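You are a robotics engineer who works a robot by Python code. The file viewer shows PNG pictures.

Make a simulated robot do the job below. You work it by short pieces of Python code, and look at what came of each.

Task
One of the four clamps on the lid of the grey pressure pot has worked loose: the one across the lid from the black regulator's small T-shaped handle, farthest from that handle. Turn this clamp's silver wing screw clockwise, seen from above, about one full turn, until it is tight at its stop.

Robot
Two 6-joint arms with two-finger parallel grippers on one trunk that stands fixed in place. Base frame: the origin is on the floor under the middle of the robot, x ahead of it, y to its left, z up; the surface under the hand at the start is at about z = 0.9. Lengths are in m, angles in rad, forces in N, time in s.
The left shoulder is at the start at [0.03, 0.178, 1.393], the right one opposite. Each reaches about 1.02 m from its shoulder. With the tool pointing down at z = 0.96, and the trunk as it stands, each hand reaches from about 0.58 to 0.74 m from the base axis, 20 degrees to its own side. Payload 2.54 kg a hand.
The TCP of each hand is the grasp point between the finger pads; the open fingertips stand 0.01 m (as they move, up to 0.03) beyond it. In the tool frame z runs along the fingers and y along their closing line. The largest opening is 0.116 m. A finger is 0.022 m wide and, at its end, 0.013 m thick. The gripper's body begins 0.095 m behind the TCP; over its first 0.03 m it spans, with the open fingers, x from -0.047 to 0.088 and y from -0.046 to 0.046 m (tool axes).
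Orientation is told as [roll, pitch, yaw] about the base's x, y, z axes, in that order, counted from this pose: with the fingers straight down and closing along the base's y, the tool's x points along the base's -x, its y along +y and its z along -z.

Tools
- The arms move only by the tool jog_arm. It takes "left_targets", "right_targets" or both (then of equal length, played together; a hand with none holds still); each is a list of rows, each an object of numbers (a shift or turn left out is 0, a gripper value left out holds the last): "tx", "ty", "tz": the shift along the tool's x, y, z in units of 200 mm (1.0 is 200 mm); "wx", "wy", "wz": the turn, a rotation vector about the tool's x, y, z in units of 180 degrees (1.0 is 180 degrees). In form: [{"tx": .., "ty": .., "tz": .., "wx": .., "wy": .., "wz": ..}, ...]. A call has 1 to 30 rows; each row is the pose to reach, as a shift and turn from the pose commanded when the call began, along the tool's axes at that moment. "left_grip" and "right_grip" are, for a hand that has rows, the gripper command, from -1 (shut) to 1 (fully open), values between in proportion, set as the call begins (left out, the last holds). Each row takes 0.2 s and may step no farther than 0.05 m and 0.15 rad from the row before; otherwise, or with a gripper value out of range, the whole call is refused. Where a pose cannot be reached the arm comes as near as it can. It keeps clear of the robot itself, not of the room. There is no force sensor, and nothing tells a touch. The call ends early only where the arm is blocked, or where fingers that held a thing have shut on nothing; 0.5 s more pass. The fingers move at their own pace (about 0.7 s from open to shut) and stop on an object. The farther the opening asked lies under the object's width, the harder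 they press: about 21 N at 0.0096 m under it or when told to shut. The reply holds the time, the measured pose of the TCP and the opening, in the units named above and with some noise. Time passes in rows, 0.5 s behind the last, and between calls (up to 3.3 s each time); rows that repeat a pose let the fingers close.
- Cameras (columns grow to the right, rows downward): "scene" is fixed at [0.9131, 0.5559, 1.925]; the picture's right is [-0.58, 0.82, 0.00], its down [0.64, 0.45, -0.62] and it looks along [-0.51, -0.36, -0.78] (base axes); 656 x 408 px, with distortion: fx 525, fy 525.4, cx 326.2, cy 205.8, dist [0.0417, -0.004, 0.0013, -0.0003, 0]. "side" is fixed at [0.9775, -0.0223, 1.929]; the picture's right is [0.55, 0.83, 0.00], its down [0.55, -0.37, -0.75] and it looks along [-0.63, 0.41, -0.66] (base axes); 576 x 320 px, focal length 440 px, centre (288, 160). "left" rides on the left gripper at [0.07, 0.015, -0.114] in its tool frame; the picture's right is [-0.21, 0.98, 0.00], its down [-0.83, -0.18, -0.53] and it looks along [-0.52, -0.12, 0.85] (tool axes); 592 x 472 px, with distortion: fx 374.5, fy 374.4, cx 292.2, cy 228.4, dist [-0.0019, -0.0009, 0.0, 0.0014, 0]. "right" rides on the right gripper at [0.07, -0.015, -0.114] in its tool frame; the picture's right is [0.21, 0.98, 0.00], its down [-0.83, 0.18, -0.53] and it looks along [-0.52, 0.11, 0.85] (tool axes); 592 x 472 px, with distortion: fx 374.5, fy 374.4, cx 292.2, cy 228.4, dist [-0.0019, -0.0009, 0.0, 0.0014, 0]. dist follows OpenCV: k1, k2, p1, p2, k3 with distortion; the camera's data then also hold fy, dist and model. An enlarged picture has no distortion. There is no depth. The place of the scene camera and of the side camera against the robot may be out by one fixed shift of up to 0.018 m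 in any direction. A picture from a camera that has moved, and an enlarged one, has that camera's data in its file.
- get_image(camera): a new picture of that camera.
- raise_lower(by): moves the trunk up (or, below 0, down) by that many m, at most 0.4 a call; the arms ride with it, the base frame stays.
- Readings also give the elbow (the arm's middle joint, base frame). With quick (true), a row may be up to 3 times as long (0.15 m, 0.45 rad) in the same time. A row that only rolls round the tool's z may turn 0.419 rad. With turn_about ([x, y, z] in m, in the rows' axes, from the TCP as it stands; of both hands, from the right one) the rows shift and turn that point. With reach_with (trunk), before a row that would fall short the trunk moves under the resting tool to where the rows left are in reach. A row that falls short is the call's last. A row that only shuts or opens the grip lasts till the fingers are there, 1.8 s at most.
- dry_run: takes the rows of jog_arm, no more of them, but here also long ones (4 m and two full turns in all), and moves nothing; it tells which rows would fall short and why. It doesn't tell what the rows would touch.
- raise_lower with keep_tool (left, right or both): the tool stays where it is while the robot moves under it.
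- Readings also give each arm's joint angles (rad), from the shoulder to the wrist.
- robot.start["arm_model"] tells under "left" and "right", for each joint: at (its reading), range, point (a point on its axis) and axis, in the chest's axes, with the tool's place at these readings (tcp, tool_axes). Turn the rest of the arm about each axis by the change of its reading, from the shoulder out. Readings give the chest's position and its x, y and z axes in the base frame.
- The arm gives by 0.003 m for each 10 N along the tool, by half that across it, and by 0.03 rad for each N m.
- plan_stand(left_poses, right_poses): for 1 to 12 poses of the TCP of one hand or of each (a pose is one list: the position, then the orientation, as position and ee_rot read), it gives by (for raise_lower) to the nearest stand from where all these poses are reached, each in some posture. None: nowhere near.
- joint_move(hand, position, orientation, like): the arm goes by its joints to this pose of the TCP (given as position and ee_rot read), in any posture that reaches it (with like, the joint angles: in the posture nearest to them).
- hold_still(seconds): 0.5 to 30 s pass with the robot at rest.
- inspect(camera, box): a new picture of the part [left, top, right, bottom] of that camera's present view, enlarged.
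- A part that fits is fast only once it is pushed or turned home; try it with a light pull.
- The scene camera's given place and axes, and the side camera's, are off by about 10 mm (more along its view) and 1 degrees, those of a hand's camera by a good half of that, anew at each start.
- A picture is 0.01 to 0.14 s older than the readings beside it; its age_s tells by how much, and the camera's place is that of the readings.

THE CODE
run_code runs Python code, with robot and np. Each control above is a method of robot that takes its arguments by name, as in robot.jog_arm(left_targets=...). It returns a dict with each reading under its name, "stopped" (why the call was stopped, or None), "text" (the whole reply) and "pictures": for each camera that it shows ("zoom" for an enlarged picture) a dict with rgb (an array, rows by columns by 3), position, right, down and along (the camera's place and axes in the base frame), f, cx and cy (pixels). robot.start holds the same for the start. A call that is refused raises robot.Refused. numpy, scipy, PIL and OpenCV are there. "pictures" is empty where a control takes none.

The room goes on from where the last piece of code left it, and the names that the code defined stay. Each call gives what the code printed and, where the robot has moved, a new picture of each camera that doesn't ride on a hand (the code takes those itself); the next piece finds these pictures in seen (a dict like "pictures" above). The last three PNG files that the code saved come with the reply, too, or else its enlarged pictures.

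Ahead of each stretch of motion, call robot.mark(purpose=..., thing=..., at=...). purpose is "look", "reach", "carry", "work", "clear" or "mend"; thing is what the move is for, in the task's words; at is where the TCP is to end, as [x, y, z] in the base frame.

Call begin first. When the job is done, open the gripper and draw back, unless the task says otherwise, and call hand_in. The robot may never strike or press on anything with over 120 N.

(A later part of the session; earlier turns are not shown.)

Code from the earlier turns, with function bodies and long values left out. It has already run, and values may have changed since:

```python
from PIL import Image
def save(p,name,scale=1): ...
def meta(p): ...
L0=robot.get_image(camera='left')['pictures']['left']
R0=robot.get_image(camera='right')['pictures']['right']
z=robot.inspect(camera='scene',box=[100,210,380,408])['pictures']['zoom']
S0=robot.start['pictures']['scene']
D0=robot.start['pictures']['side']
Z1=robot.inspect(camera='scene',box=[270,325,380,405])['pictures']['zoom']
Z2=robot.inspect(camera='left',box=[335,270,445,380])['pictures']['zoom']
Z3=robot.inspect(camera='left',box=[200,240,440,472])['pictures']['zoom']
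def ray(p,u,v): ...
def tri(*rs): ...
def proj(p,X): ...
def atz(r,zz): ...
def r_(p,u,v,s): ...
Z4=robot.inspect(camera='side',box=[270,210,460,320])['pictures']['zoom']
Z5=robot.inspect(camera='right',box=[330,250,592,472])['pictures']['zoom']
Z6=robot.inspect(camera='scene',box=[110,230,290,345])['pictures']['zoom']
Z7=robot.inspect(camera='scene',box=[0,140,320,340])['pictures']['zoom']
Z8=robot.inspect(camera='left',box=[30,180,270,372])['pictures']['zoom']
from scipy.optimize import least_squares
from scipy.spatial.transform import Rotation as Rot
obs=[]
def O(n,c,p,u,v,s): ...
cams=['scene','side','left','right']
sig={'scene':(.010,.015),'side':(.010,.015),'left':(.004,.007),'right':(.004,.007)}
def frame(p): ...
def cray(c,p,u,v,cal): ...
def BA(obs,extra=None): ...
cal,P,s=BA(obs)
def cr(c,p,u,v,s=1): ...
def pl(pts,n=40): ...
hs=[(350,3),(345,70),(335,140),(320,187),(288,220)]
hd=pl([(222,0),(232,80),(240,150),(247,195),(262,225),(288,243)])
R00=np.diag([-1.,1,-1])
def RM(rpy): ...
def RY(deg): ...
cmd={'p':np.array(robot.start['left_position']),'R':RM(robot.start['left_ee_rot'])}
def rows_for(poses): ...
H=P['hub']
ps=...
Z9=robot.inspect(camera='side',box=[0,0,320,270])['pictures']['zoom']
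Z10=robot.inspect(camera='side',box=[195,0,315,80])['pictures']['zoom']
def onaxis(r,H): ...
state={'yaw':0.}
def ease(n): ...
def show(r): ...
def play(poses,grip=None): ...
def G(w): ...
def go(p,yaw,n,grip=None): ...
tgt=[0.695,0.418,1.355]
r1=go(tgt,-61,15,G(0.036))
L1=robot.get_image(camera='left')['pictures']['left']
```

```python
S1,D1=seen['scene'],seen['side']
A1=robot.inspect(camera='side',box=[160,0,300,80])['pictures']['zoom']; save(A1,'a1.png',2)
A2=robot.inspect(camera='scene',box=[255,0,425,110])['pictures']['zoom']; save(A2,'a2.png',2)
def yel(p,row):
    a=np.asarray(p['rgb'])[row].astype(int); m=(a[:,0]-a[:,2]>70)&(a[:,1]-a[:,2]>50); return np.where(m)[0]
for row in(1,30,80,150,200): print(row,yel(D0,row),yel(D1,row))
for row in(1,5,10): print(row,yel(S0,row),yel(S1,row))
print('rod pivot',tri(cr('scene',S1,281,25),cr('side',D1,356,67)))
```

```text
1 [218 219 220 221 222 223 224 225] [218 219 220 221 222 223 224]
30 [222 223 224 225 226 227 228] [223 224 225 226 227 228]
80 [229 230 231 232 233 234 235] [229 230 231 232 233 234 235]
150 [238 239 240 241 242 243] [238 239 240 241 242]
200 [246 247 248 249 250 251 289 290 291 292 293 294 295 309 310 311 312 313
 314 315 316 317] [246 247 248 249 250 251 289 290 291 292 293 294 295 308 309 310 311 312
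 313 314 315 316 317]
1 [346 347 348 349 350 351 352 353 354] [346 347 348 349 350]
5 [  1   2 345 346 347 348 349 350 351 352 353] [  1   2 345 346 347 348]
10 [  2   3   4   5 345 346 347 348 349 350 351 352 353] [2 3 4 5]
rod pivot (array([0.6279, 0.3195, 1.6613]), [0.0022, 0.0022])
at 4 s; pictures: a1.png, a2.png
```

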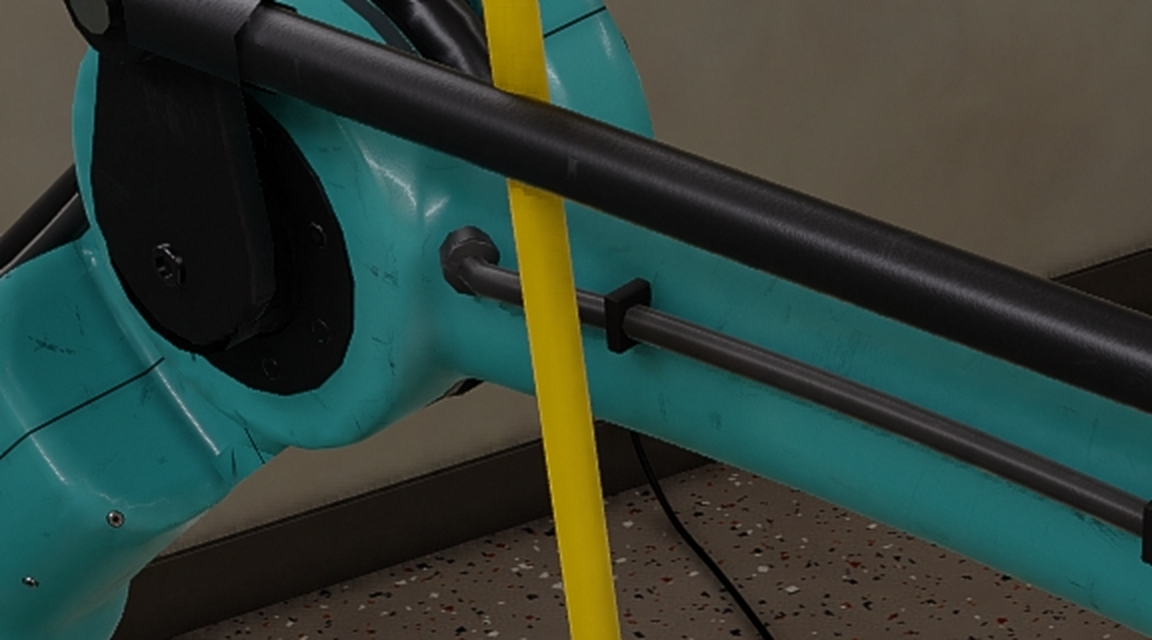

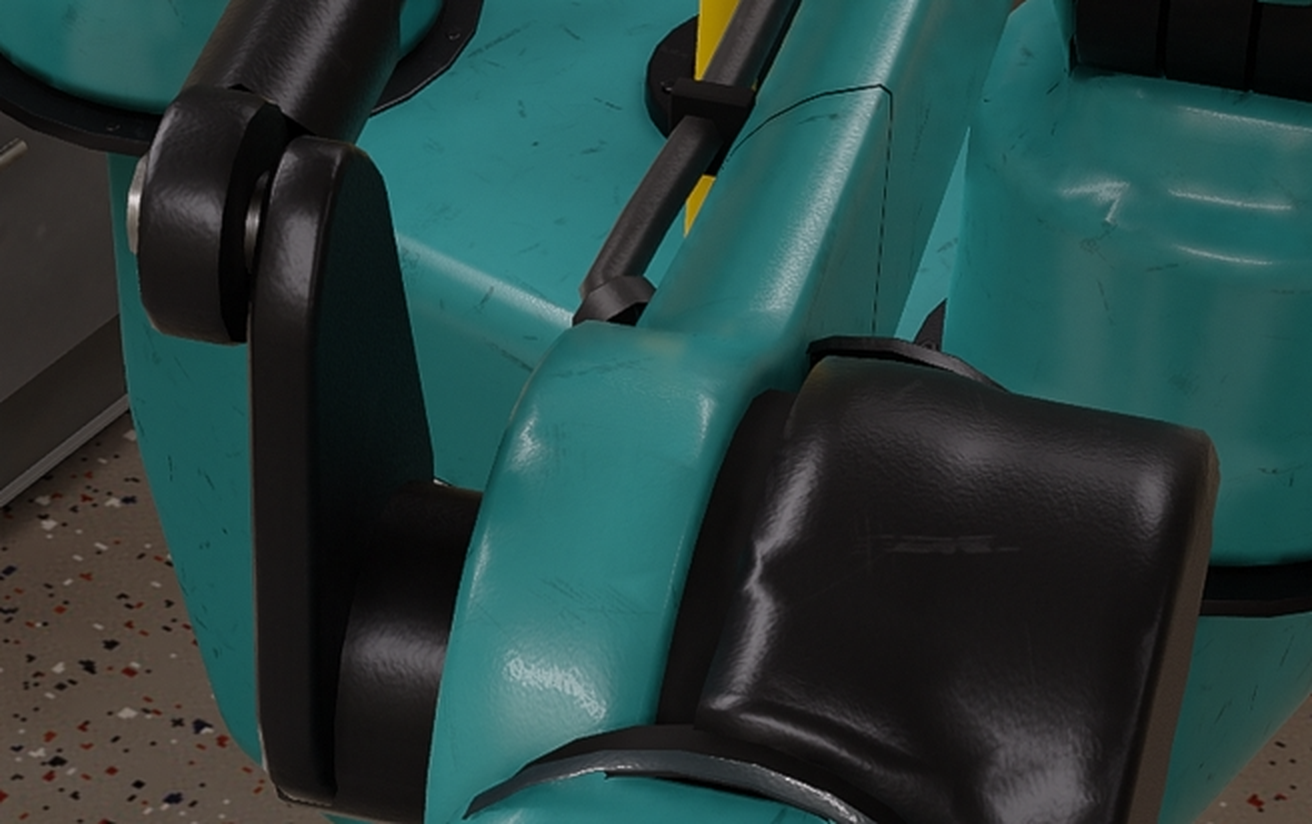

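```python
B1=robot.inspect(camera='left',box=[205,125,375,260])['pictures']['zoom']; save(B1,'b1.png',2)
B2=robot.inspect(camera='scene',box=[270,320,380,390])['pictures']['zoom']; save(B2,'b2.png',2)
B3=robot.inspect(camera='side',box=[355,210,455,275])['pictures']['zoom']; save(B3,'b3.png',2)
```

```text
at 4 s; pictures: b1.png, b2.png, b3.png
```

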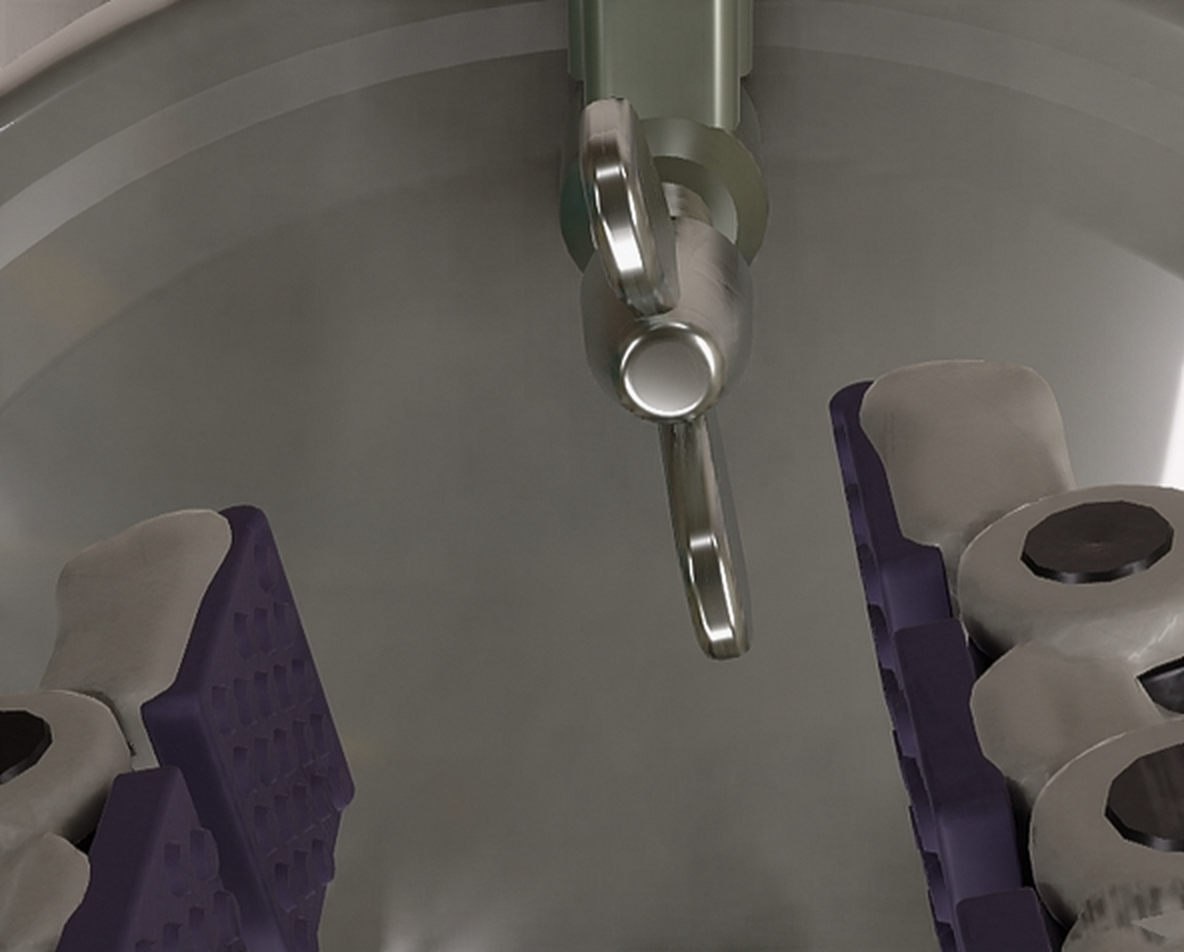

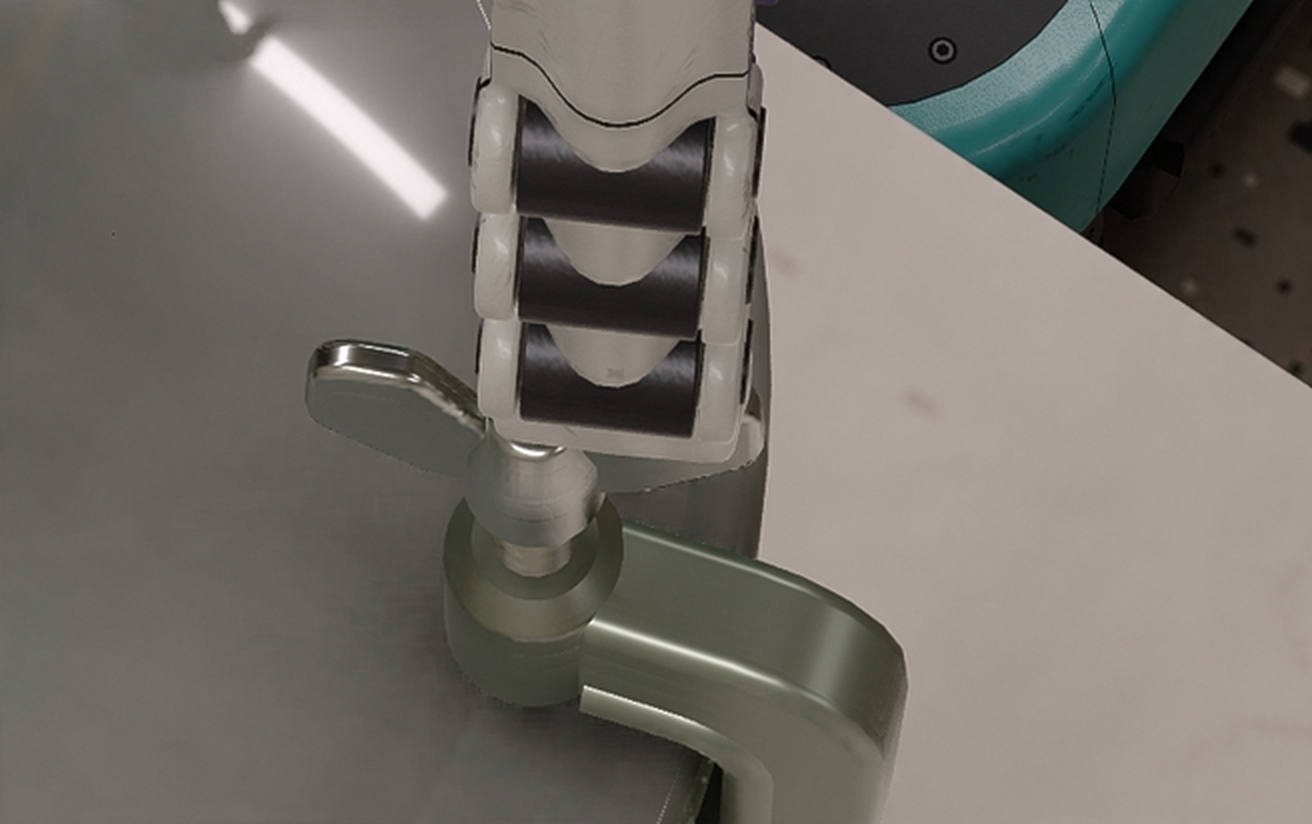

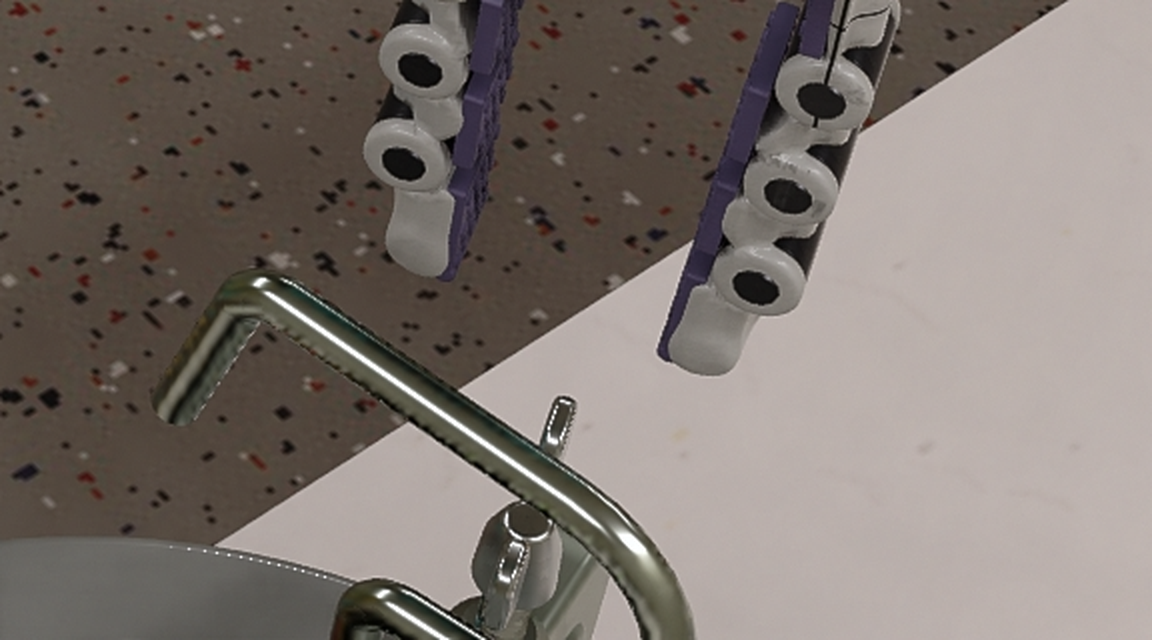

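```python
O('hub','left',B1,671,373,2);O('hub','side',B3,528,521,2)
O('far','left',Z3,711,699,2);O('far','left',L1,917,620,2)
fing=[]
def Fo(n,sx,sy,c,p,u,v,s): fing.append((n,sx,sy,c,p,(u+.5)/s-.5,(v+.5)/s-.5))
Fo('tip',1,-1,'left',B1,258,510,2);Fo('tip',-1,-1,'left',B1,352,795,2);Fo('tip',1,1,'left',B1,833,400,2)
Fo('tip',-1,-1,'side',B3,455,277,2);Fo('tip',-1,1,'side',B3,660,355,2)
Fo('j1',1,1,'left',B1,1097,538,2);Fo('j1',1,-1,'left',L1,405,462,2);Fo('j1',-1,-1,'side',B3,403,163,2);Fo('j1',-1,1,'side',B3,755,287,2)
Fo('j2',1,1,'left',L1,753,476,2);Fo('j2',1,-1,'left',L1,371,544,2);Fo('j2',-1,-1,'side',B3,420,69,2);Fo('j2',-1,1,'side',B3,788,196,2)
Fo('j3',1,1,'left',L1,795,579,2);Fo('j3',1,-1,'left',L1,324,655,2);Fo('j3',-1,1,'side',B3,822,100,2)
Fo('j1',-1,1,'scene',B2,476,350,2);Fo('j1',1,1,'scene',B2,749,368,2);Fo('j3',-1,1,'scene',B2,469,130,2);Fo('j3',1,1,'scene',B2,762,152,2)
T1=(np.array(r1['left_position']),RM(r1['left_ee_rot']))
def BA2():
    names=sorted({o[0] for o in obs})
    X0=[tri(*[ray(*o[2:]) for o in obs if o[0]==n])[0] for n in names]
    names+=['tip','j1','j2','j3'];X0+=[[.011,.018,.028],[.012,.03,0],[.012,.03,-.02],[.012,.03,-.04]]
    def un(x): return {c:x[6*i:6*i+6] for i,c in enumerate(cams)},{n:x[24+3*i:27+3*i] for i,n in enumerate(names)}
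    def f(x):
        cal,P=un(x);r=[]
        for n,c,p,u,v in obs:
            o,d=cray(c,p,u,v,cal);e=P[n]-o
            r+=list(np.cross(e,d)/(.003 if n in('red','hookend') else .0004+.0008*np.linalg.norm(e)))
        for n,sx,sy,c,p,u,v in fing:
            o,d=cray(c,p,u,v,cal);e=T1[0]+T1[1]@(P[n]*[sx,sy,1])-o
            r+=list(np.cross(e,d)/.0005)
        for c in cams: r+=list(cal[c][:3]/sig[c][0])+list(cal[c][3:]/sig[c][1])
        t=[P[n][2] for n in('g1','g2','blue1','blue2')];r+=list((np.array(t)-np.mean(t))/.001)
        r+=[(P['near'][2]-P['rightc'][2])/.001,(P['near'][2]-P['far'][2])/.001,(P['tip'][1]-.0183)/.0007,(P['tip'][0]-.0105)/.0007]
        return np.array(r)
    s=least_squares(f,np.r_[np.zeros(24),np.ravel(X0)])
    sd=un(np.sqrt(np.diag(np.linalg.inv(s.jac.T@s.jac))))
    cal,P=un(s.x);print('cost',s.cost)
    for c in cams: print(c,cal[c].round(4),sd[0][c].round(4))
    for n in names: print(n,P[n].round(4),sd[1][n].round(4))
    return cal,P
cal,P=BA2()
a=atz(cr('left',B1,606,165,2),P['hub'][2]+.010);b=atz(cr('left',B1,722,640,2),P['hub'][2]+.010)
print(a,b,(a+b)/2,np.degrees(np.arctan2(*(a-b)[1::-1])))
for p in (L1,B1): print(p['position'],p['along'])
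```

```text
cost 15.900769543247742
scene [ 0.0081  0.0128  0.0159 -0.0115  0.0123 -0.0072] [0.0023 0.0036 0.0042 0.0048 0.004  0.0045]
side [0.0078 0.0013 0.0028 0.007  0.0066 0.0155] [0.0055 0.0059 0.0052 0.0074 0.0072 0.0053]
left [ 0.0033 -0.0063 -0.0083  0.0032 -0.003   0.0012] [0.0004 0.0016 0.0024 0.0023 0.0021 0.0028]
right [-0.0015  0.0026  0.0015 -0.0062 -0.0033  0.0017] [0.0026 0.003  0.0029 0.0047 0.0047 0.0036]
Ttop [0.7169 0.1649 1.3053] [0.0013 0.0014 0.0034]
blue1 [ 0.701  -0.3967  0.905 ] [0.0031 0.0063 0.0067]
blue2 [ 0.7174 -0.054   0.9053] [0.0025 0.0034 0.0064]
far [0.8451 0.3412 1.2715] [0.0015 0.0012 0.0036]
g1 [ 0.6202 -0.2172  0.9049] [0.0024 0.0047 0.0066]
g2 [ 0.5715 -0.0944  0.9049] [0.0022 0.004  0.0065]
hookend [0.7057 0.306  1.3896] [0.0022 0.002  0.004 ]
hub [0.7025 0.4105 1.2734] [0.0005 0.0005 0.0035]
near [0.6299 0.2609 1.2717] [0.001  0.001  0.0034]
red [0.7046 0.296  1.3081] [0.0021 0.002  0.0042]
relief [0.7817 0.3434 1.2816] [0.0011 0.0009 0.0038]
rightc [0.7789 0.1937 1.2719] [0.0015 0.0016 0.0034]
tip [0.0107 0.0181 0.0273] [0.0003 0.0003 0.0032]
j1 [0.0124 0.0302 0.0017] [0.0003 0.0003 0.0031]
j2 [ 0.0126  0.0306 -0.0225] [0.0011 0.0004 0.0032]
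j3 [ 0.0127  0.0311 -0.0463] [0.0003 0.0004 0.0029]
[0.6914 0.4299 1.2834] [0.7126 0.3927 1.2834] [0.702  0.4113 1.2834] 119.67848992513521
[0.6722 0.4861 1.4701] [ 0.1515 -0.5123 -0.8453]
[0.6722 0.4861 1.4701] [ 0.1515 -0.5123 -0.8453]
at 4 s; pictures: none, as the robot has not moved
```

```python
C=np.array([0.704,0.411,1.2885])
robot.mark(purpose='reach',thing="the loose clamp's silver wing screw",at=[0.7025,0.4107,1.29])
r2=go(C,-60.5,6)
L2=robot.get_image(camera='left')['pictures']['left']
B4=robot.inspect(camera='left',box=[205,140,375,310])['pictures']['zoom']; save(B4,'b1.png',2)
B5=robot.inspect(camera='side',box=[345,230,445,295])['pictures']['zoom']; save(B5,'b3.png',2)
```

```text
t 6.0 stopped None p [0.7012, 0.4102, 1.2896] rot deg [-6.000e-02  0.000e+00 -6.045e+01] w 0.0358 q [0.333, 0.939, 0.0, 1.761, 0.0, 1.569, -1.391] chest [0.0052, 0.0015, 1.391]
at 6 s; pictures: scene, side, b1.png, b3.png
```

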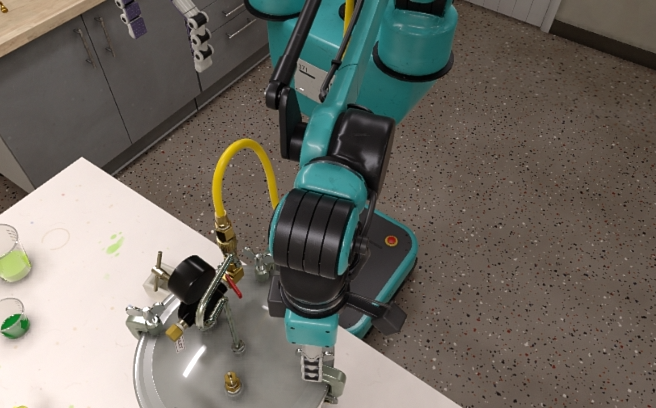

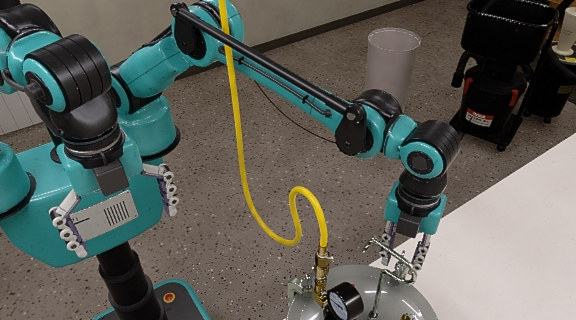

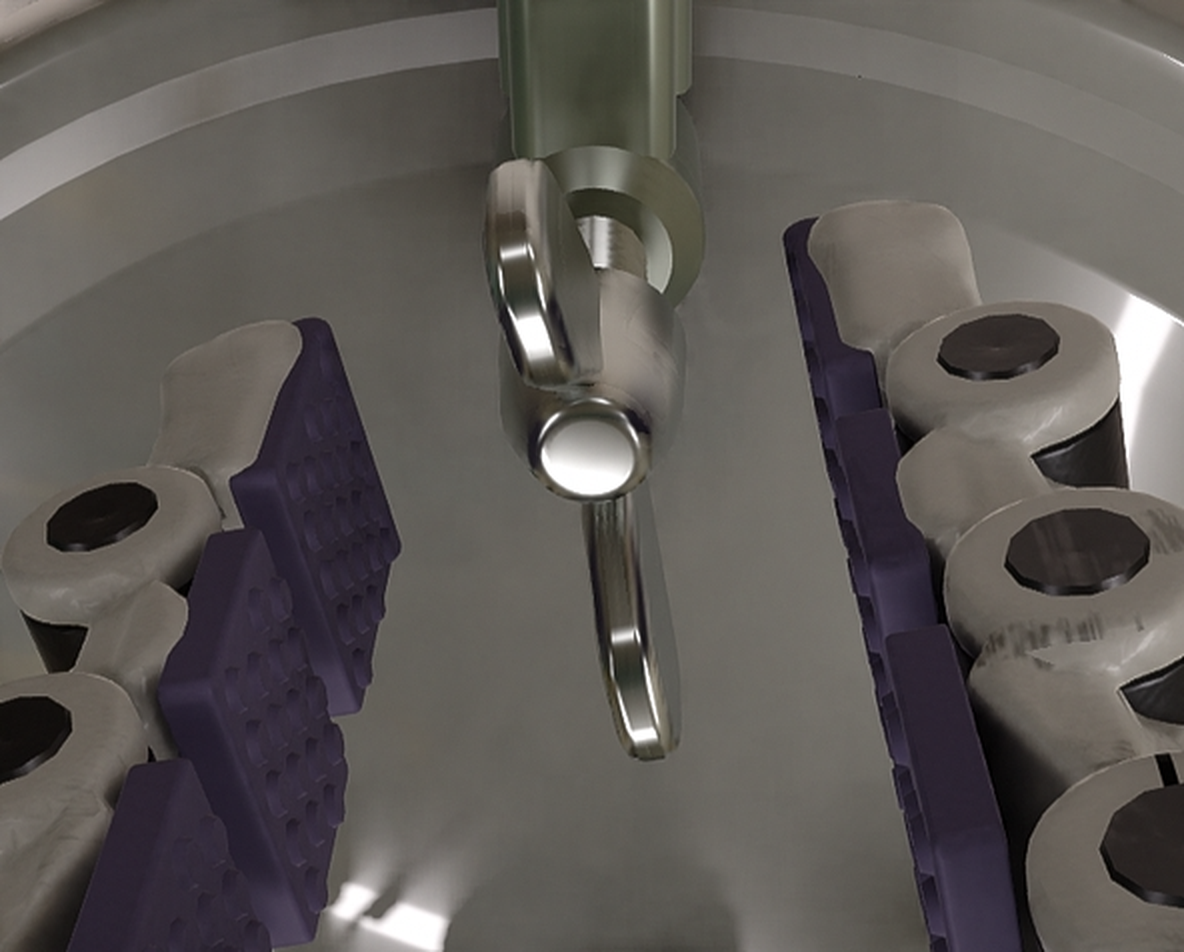

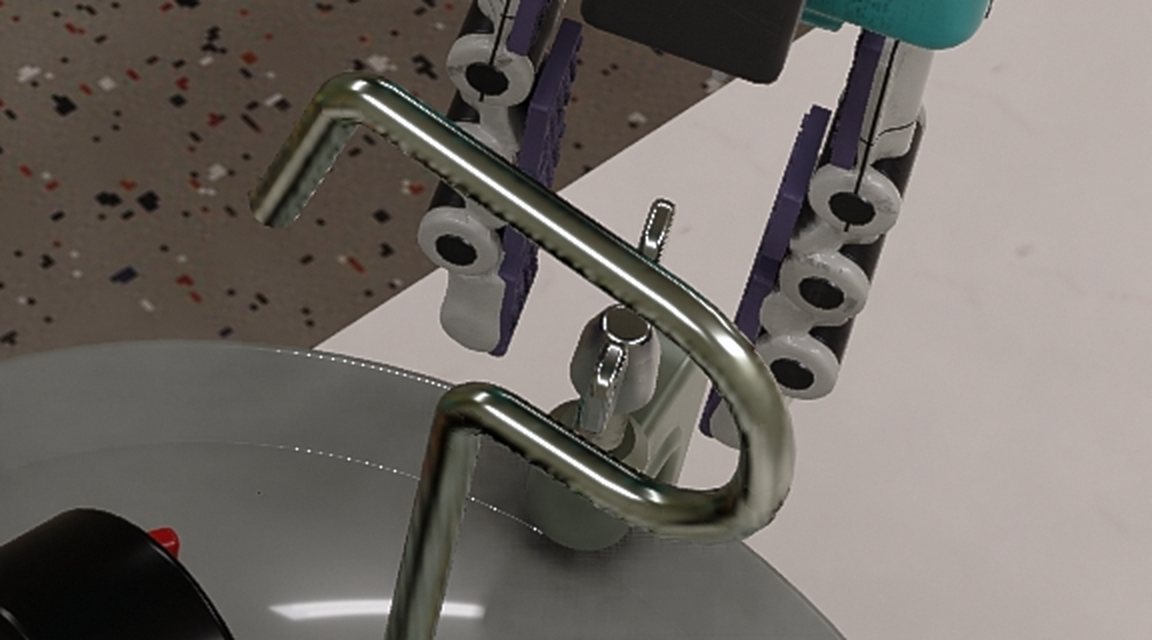

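```python
def tcp_from(p):
    Fc=frame(L0); Rt0=RM(robot.start['left_ee_rot'])
    Rc=Rt0.T@Fc; R=frame(p)@np.linalg.inv(Rc)
    return np.array(p['position'])-R@np.array([.07,.015,-.114]),R
print(tcp_from(B4)[0],tcp_from(L1)[0],tcp_from(L0)[0])
print(tri(cr('left',B4,593,450,2),cr('left',B1,671,373,2),cr('left',Z2,397,517,1.5)),atz(cr('left',B4,593,450,2),1.2734))
T2=(np.array(r2['left_position']),RM(r2['left_ee_rot']))
for sy,uv in((-1,(456,250)),(1,(792,374))):
    X=T2[0]+T2[1]@(P['j1']*[-1,sy,1]); print(X.round(4),atz(cr('side',B5,*uv,2),X[2]))
for row in(1,30,80,150): print(row,yel(D0,row),yel(seen['side'],row))
```

```text
[0.70220409 0.41220493 1.2907319 ] [0.69297483 0.41754018 1.35613182] [0.32241395 0.35818601 1.52508511]
(array([0.7034, 0.4109, 1.2718]), [0.0014, 0.0011, 0.0006]) [0.7033 0.4133 1.2734]
[0.681  0.3845 1.288 ] [0.6802 0.3874 1.288 ]
[0.7336 0.4143 1.2879] [0.7329 0.4172 1.2879]
1 [218 219 220 221 222 223 224 225] [219 220 221 222 223 224]
30 [222 223 224 225 226 227 228] [223 224 225 226 227 228]
80 [229 230 231 232 233 234 235] [229 230 231 232 233 234 235]
150 [238 239 240 241 242 243] [238 239 240 241 242]
at 6 s; pictures: none, as the robot has not moved
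```

```python
C=np.array([0.7055,0.4111,1.288])
robot.mark(purpose='work',thing="the loose clamp's silver wing screw",at=[0.703,0.411,1.289])
r3=play([(C,RY(-60.5))]*2,-1)
B6=robot.inspect(camera='left',box=[205,140,375,310])['pictures']['zoom']; save(B6,'b1.png',1.5)
if 0.005<r3['left_grip_width']<0.018 and not r3['stopped']:
    r4=go(C,-149,8)
    B7=robot.inspect(camera='left',box=[205,140,375,310])['pictures']['zoom']; save(B7,'b2.png',1.5)
    B8=robot.inspect(camera='side',box=[345,230,445,295])['pictures']['zoom']; save(B8,'b3.png',1.5)
```

```text
t 6.4 stopped None p [0.7035, 0.4111, 1.2902] rot deg [ -0.17   0.   -60.45] w 0.0145 q [0.333, 0.944, 0.0, 1.756, 0.002, 1.571, -1.389] chest [0.0051, 0.0016, 1.391]
t 8.6 stopped None p [0.7038, 0.4109, 1.2897] rot deg [-2.9000e-01 -6.0000e-02 -1.4885e+02] w 0.0145 q [0.332, 0.944, 0.0, 1.759, -0.003, 1.569, -2.929] chest [0.0053, 0.0015, 1.391]
at 9 s; pictures: scene, side, b1.png, b2.png, b3.png
```

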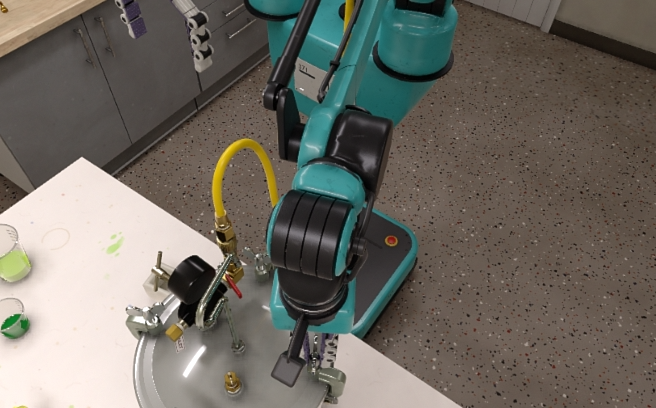

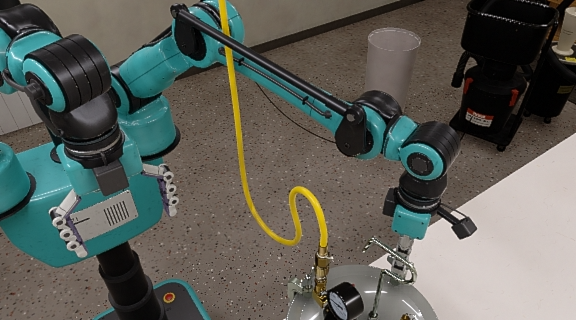

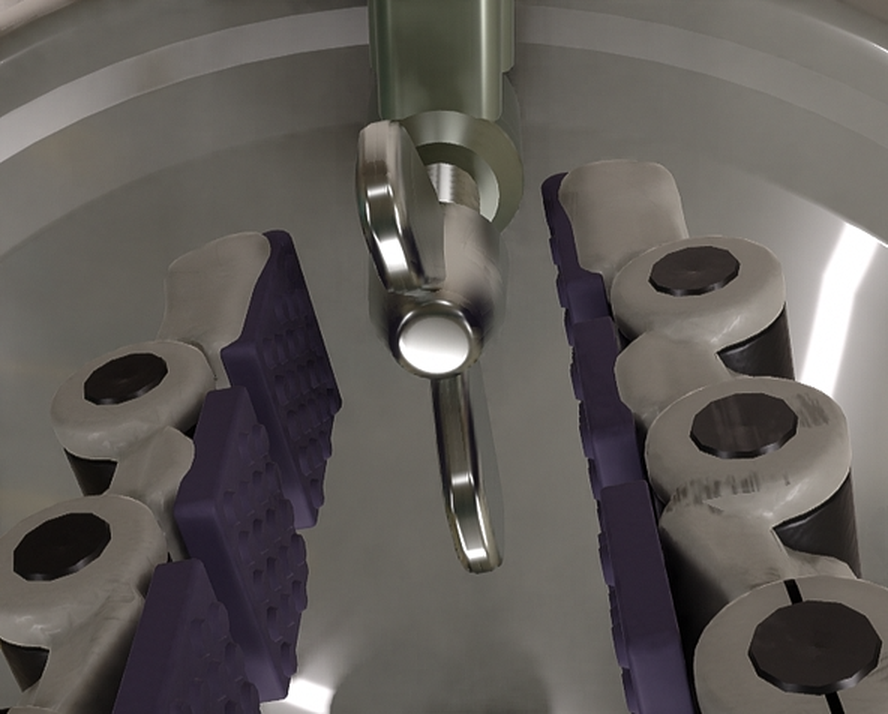

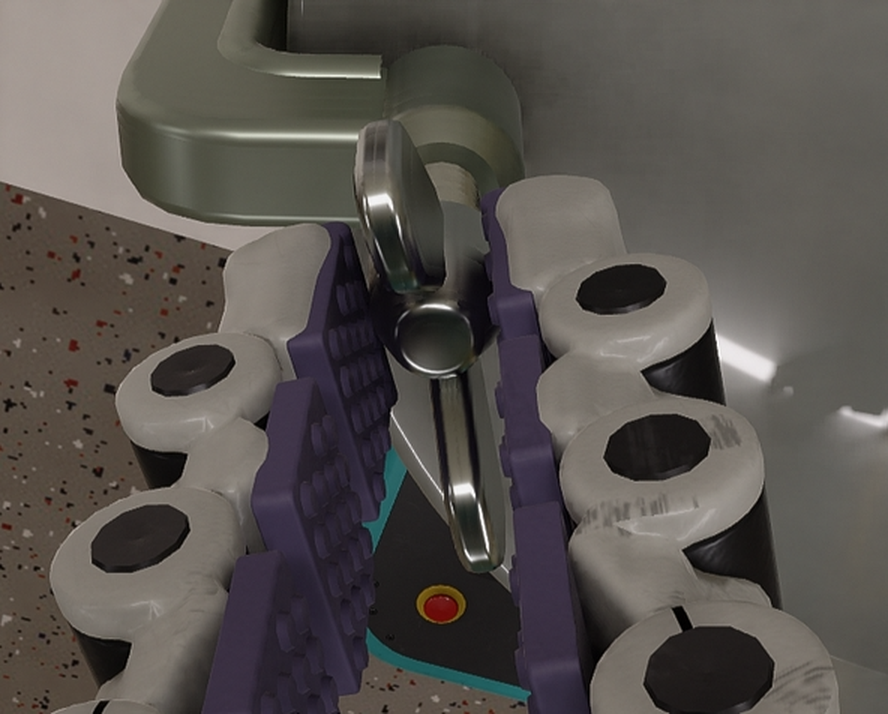

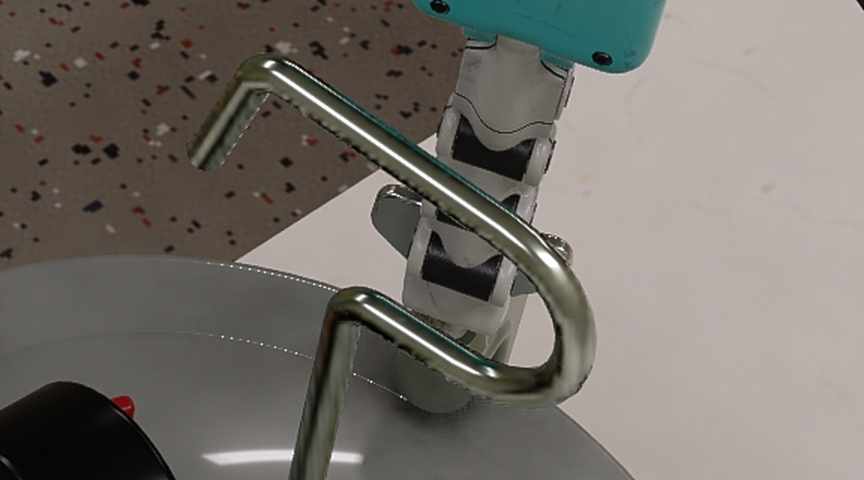

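```python
def grip(g): return play([(cmd['p'].copy(),cmd['R'])],g)
def hz(name,s=1.5):
    p=robot.inspect(camera='left',box=[205,140,375,310])['pictures']['zoom']; save(p,name,s); return p
robot.mark(purpose='reach',thing="the loose clamp's silver wing screw",at=[0.703,0.411,1.289])
r=grip(G(0.068))
assert r['left_grip_width']>0.06 and not r['stopped']
C=C-[0,0,.0004]
r=go(C,31,13)
assert not r['stopped']
B9=hz('b1.png')
robot.mark(purpose='work',thing="the loose clamp's silver wing screw",at=[0.703,0.411,1.289])
r=grip(-1)
assert 0.005<r['left_grip_width']<0.018 and not r['stopped']
C=C-[0,0,.0006]
r5=go(C,-149,15)
B10=hz('b2.png')
```

```text
t 9.5 stopped None p [0.7032, 0.411, 1.2895] rot deg [  -0.23   -0.29 -148.91] w 0.0685 q [0.332, 0.946, 0.0, 1.758, -0.003, 1.573, -2.93] chest [0.0052, 0.0015, 1.391]
t 12.5 stopped None p [0.7019, 0.41, 1.2906] rot deg [-0.11 -0.23 31.  ] w 0.0685 q [0.333, 0.935, 0.0, 1.765, 0.0, 1.562, 0.208] chest [0.005, 0.0014, 1.391]
t 13.5 stopped None p [0.7018, 0.4108, 1.29] rot deg [-0.06 -0.06 31.11] w 0.0145 q [0.333, 0.937, 0.0, 1.765, 0.0, 1.566, 0.208] chest [0.005, 0.0017, 1.391]
t 16.9 stopped None p [0.7033, 0.4106, 1.2895] rot deg [  -0.17   -0.34 -148.91] w 0.0145 q [0.332, 0.951, 0.0, 1.756, -0.003, 1.573, -2.93] chest [0.0053, 0.0025, 1.3912]
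at 17 s; pictures: scene, side, b1.png, b2.png
```

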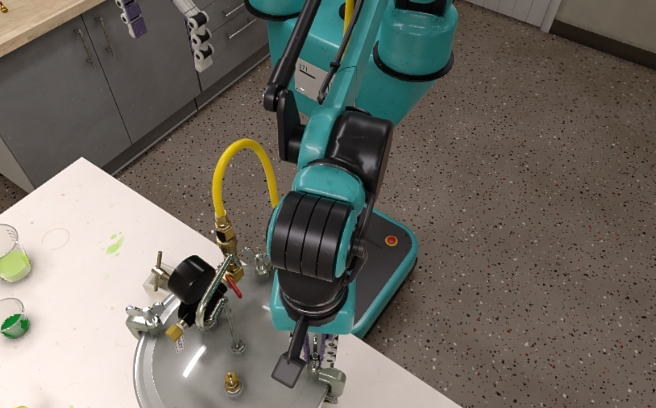

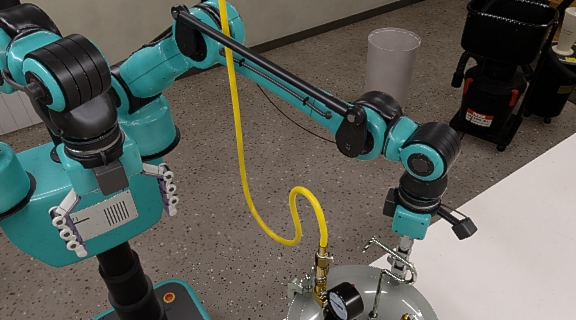

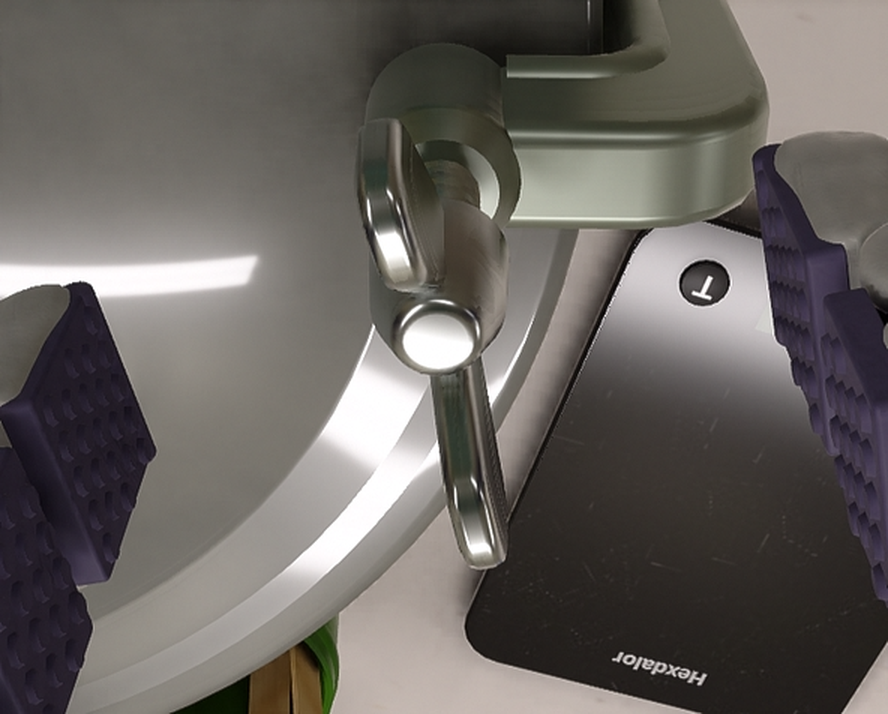

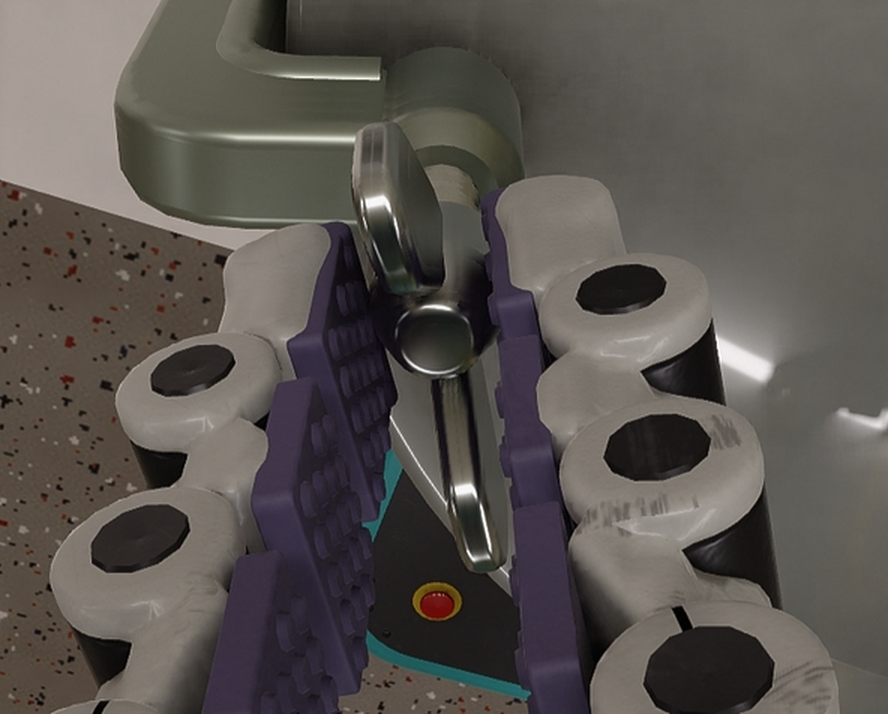

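```python
robot.mark(purpose='reach',thing="the loose clamp's silver wing screw",at=[0.703,0.411,1.289])
r=grip(G(0.068))
assert r['left_grip_width']>0.06 and not r['stopped']
r=go(C,31.5,13)
assert not r['stopped']
robot.mark(purpose='work',thing="the loose clamp's silver wing screw",at=[0.703,0.411,1.289])
r=grip(-1)
assert 0.005<r['left_grip_width']<0.018 and not r['stopped']
C=C-[0,0,.0003]
r6=go(C,-65,11)
B11=hz('b2.png')
```

```text
t 17.8 stopped None p [0.7048, 0.4101, 1.2907] rot deg [-2.900e-01  6.000e-02 -1.492e+02] w 0.0677 q [0.332, 0.948, 0.0, 1.756, -0.003, 1.569, -2.934] chest [0.0053, 0.002, 1.3913]
t 20.8 stopped None p [0.7043, 0.4102, 1.2904] rot deg [ 0.    0.17 31.57] w 0.0677 q [0.333, 0.948, 0.0, 1.756, 0.0, 1.571, 0.216] chest [0.0055, 0.002, 1.3913]
t 21.8 stopped None p [0.7044, 0.4124, 1.2892] rot deg [ 0.11 -0.11 31.63] w 0.0145 q [0.332, 0.948, 0.0, 1.758, -0.002, 1.567, 0.218] chest [0.0052, 0.0023, 1.3913]
t 24.4 stopped None p [0.7027, 0.4111, 1.2893] rot deg [-2.300e-01 -6.000e-02 -6.474e+01] w 0.0145 q [0.333, 0.948, 0.0, 1.761, 0.002, 1.571, -1.461] chest [0.005, 0.0016, 1.3913]
at 24 s; pictures: scene, side, b2.png
```

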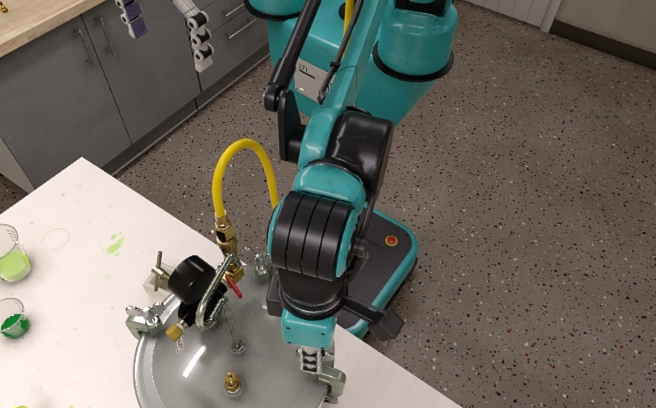

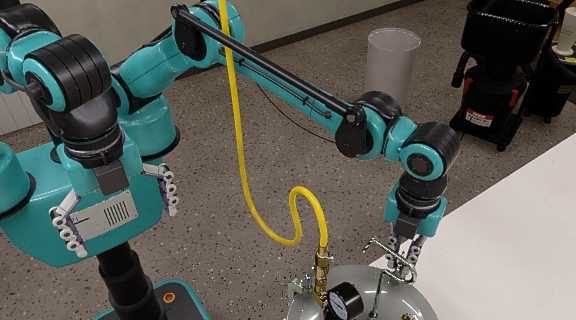

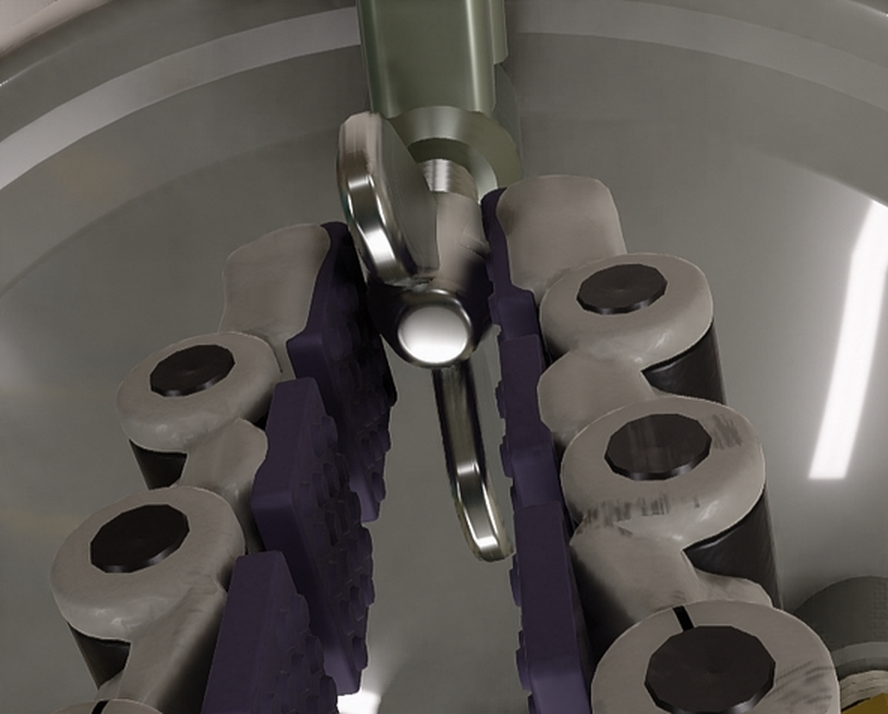

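```python
def wang(p,u1,u2,s=1.5,zz=1.281):
    a=atz(cr('left',p,*u1,s),zz);b=atz(cr('left',p,*u2,s),zz);return round(np.degrees(np.arctan2(*(a-b)[1::-1])),1),((a+b)/2).round(4)
print('start',wang(B6,(377,190),(480,555)),'now',wang(B11,(357,180),(489,545)))
robot.mark(purpose='work',thing="the loose clamp's silver wing screw",at=[0.703,0.411,1.289])
r7=go(C,-89,6)
B12=hz('b2.png')
```

```text
start (np.float64(119.9), array([0.7038, 0.4111, 1.281 ])) now (np.float64(119.3), array([0.7026, 0.4128, 1.281 ]))
t 26.1 stopped None p [0.7027, 0.4109, 1.2897] rot deg [ 6.000e-02  6.000e-02 -8.761e+01] w 0.0164 q [0.332, 0.939, 0.0, 1.766, 0.0, 1.564, -1.862] chest [0.0056, 0.0018, 1.3913]
at 26 s; pictures: scene, side, b2.png
```

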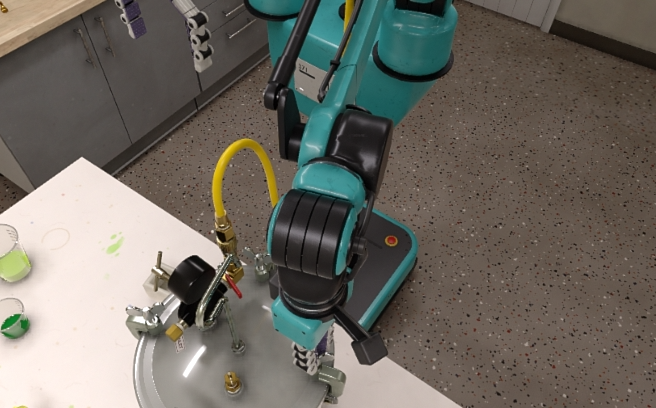

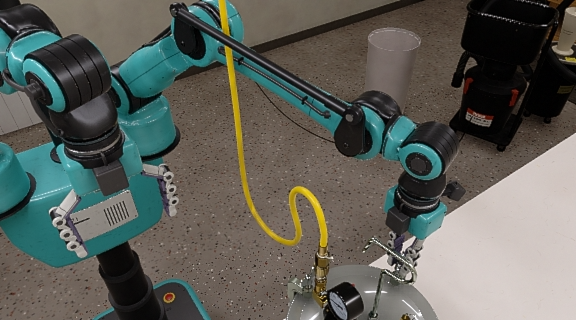

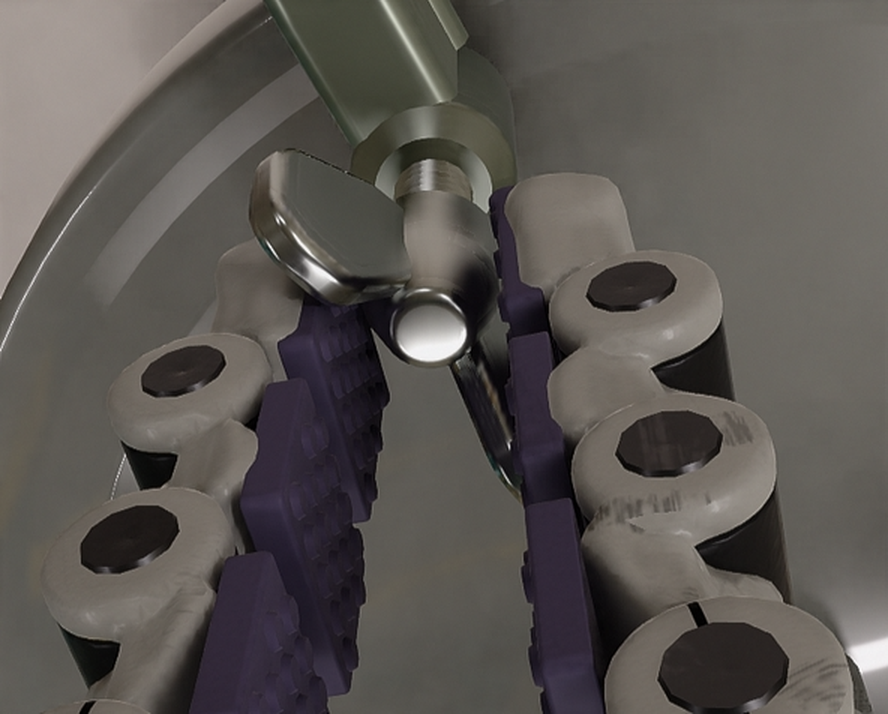

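```python
for nm,p,h,w in(('start',B6,(436,339),(377,190)),('at 365',B11,(434,328),(357,180)),('snug',B12,(431,327),(264,218))):
    a=atz(cr('left',p,*w,1.5),1.281);b=atz(cr('left',p,*h,1.5),1.2705);print(nm,np.degrees(np.arctan2(*(a-b)[1::-1])).round(1),np.linalg.norm((a-b)[:2]).round(4),b)
```

```text
start 119.8 0.0224 [0.7042 0.4102 1.2705]
at 365 119.6 0.0221 [0.7032 0.4119 1.2705]
snug 119.9 0.0231 [0.7037 0.4101 1.2705]
at 26 s; pictures: none, as the robot has not moved
```

```python
E=np.array([0.58,0.46,1.45])
robot.mark(purpose='clear',thing="the loose clamp's silver wing screw",at=list(map(float,E)))
r=grip(G(0.062))
assert r['left_grip_width']>0.05
p0=cmd['p'].copy();p1=p0+[0,0.005,0.12]
r8=play([((1-s)**2*p0+2*s*(1-s)*p1+s*s*E,cmd['R']) for s in ease(10)])
F1=robot.inspect(camera='scene',box=[270,325,380,405])['pictures']['zoom']
F2=robot.inspect(camera='scene',box=[100,210,380,408])['pictures']['zoom']
Image.fromarray(np.vstack([np.hstack([Z1['rgb'],F1['rgb']]),np.hstack([z['rgb'],F2['rgb']])]).astype('uint8')).save('cmp.png')
```

```text
t 26.9 stopped None p [0.7038, 0.4092, 1.2896] rot deg [ 0.000e+00 -6.000e-02 -8.881e+01] w 0.0617 q [0.332, 0.942, 0.0, 1.763, 0.0, 1.567, -1.881] chest [0.0055, 0.0019, 1.3913]
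t 29.3 stopped None p [0.577, 0.4595, 1.4538] rot deg [  0.17  -0.17 -88.92] w 0.0617 q [0.475, 0.546, 0.0, 1.545, 0.002, 1.567, -2.026] chest [0.0025, 0.0014, 1.3907]
at 29 s; pictures: scene, side, cmp.png
```

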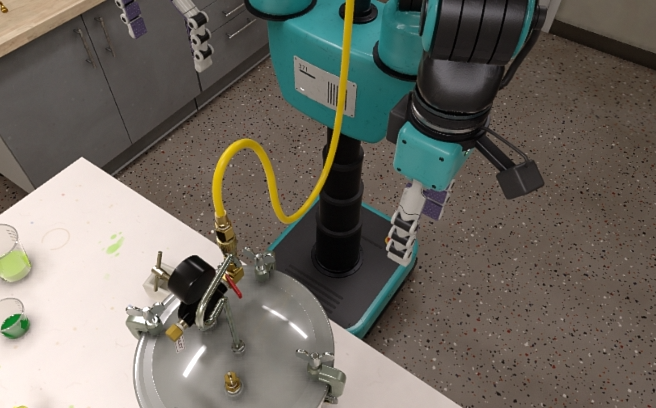

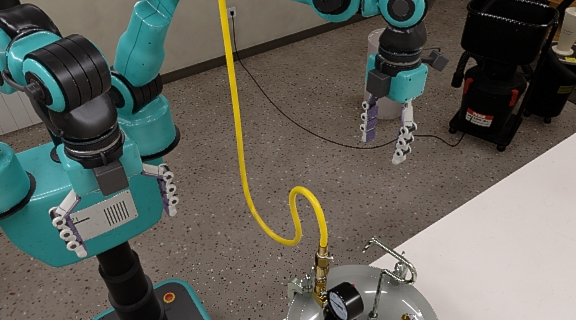

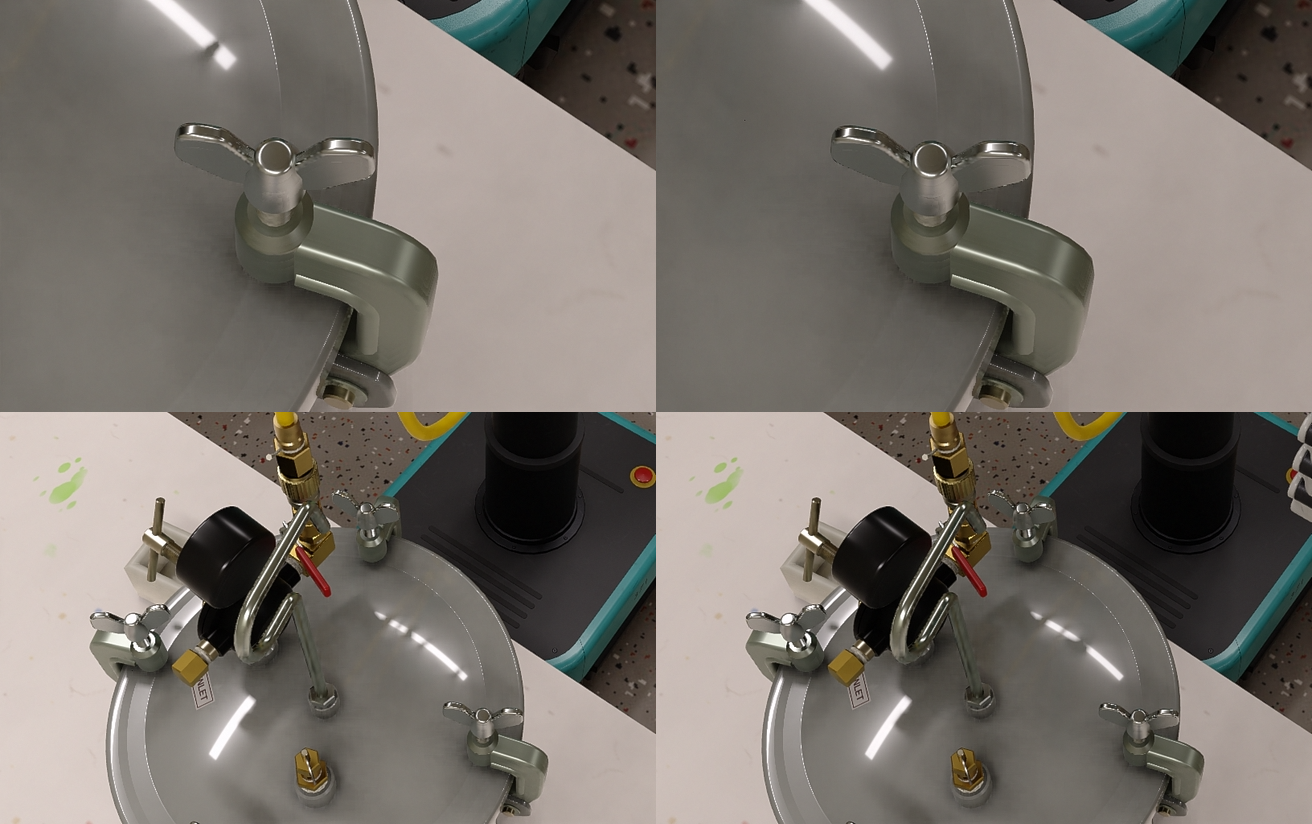

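Request:
hand_in()

```text
Handed in.
```

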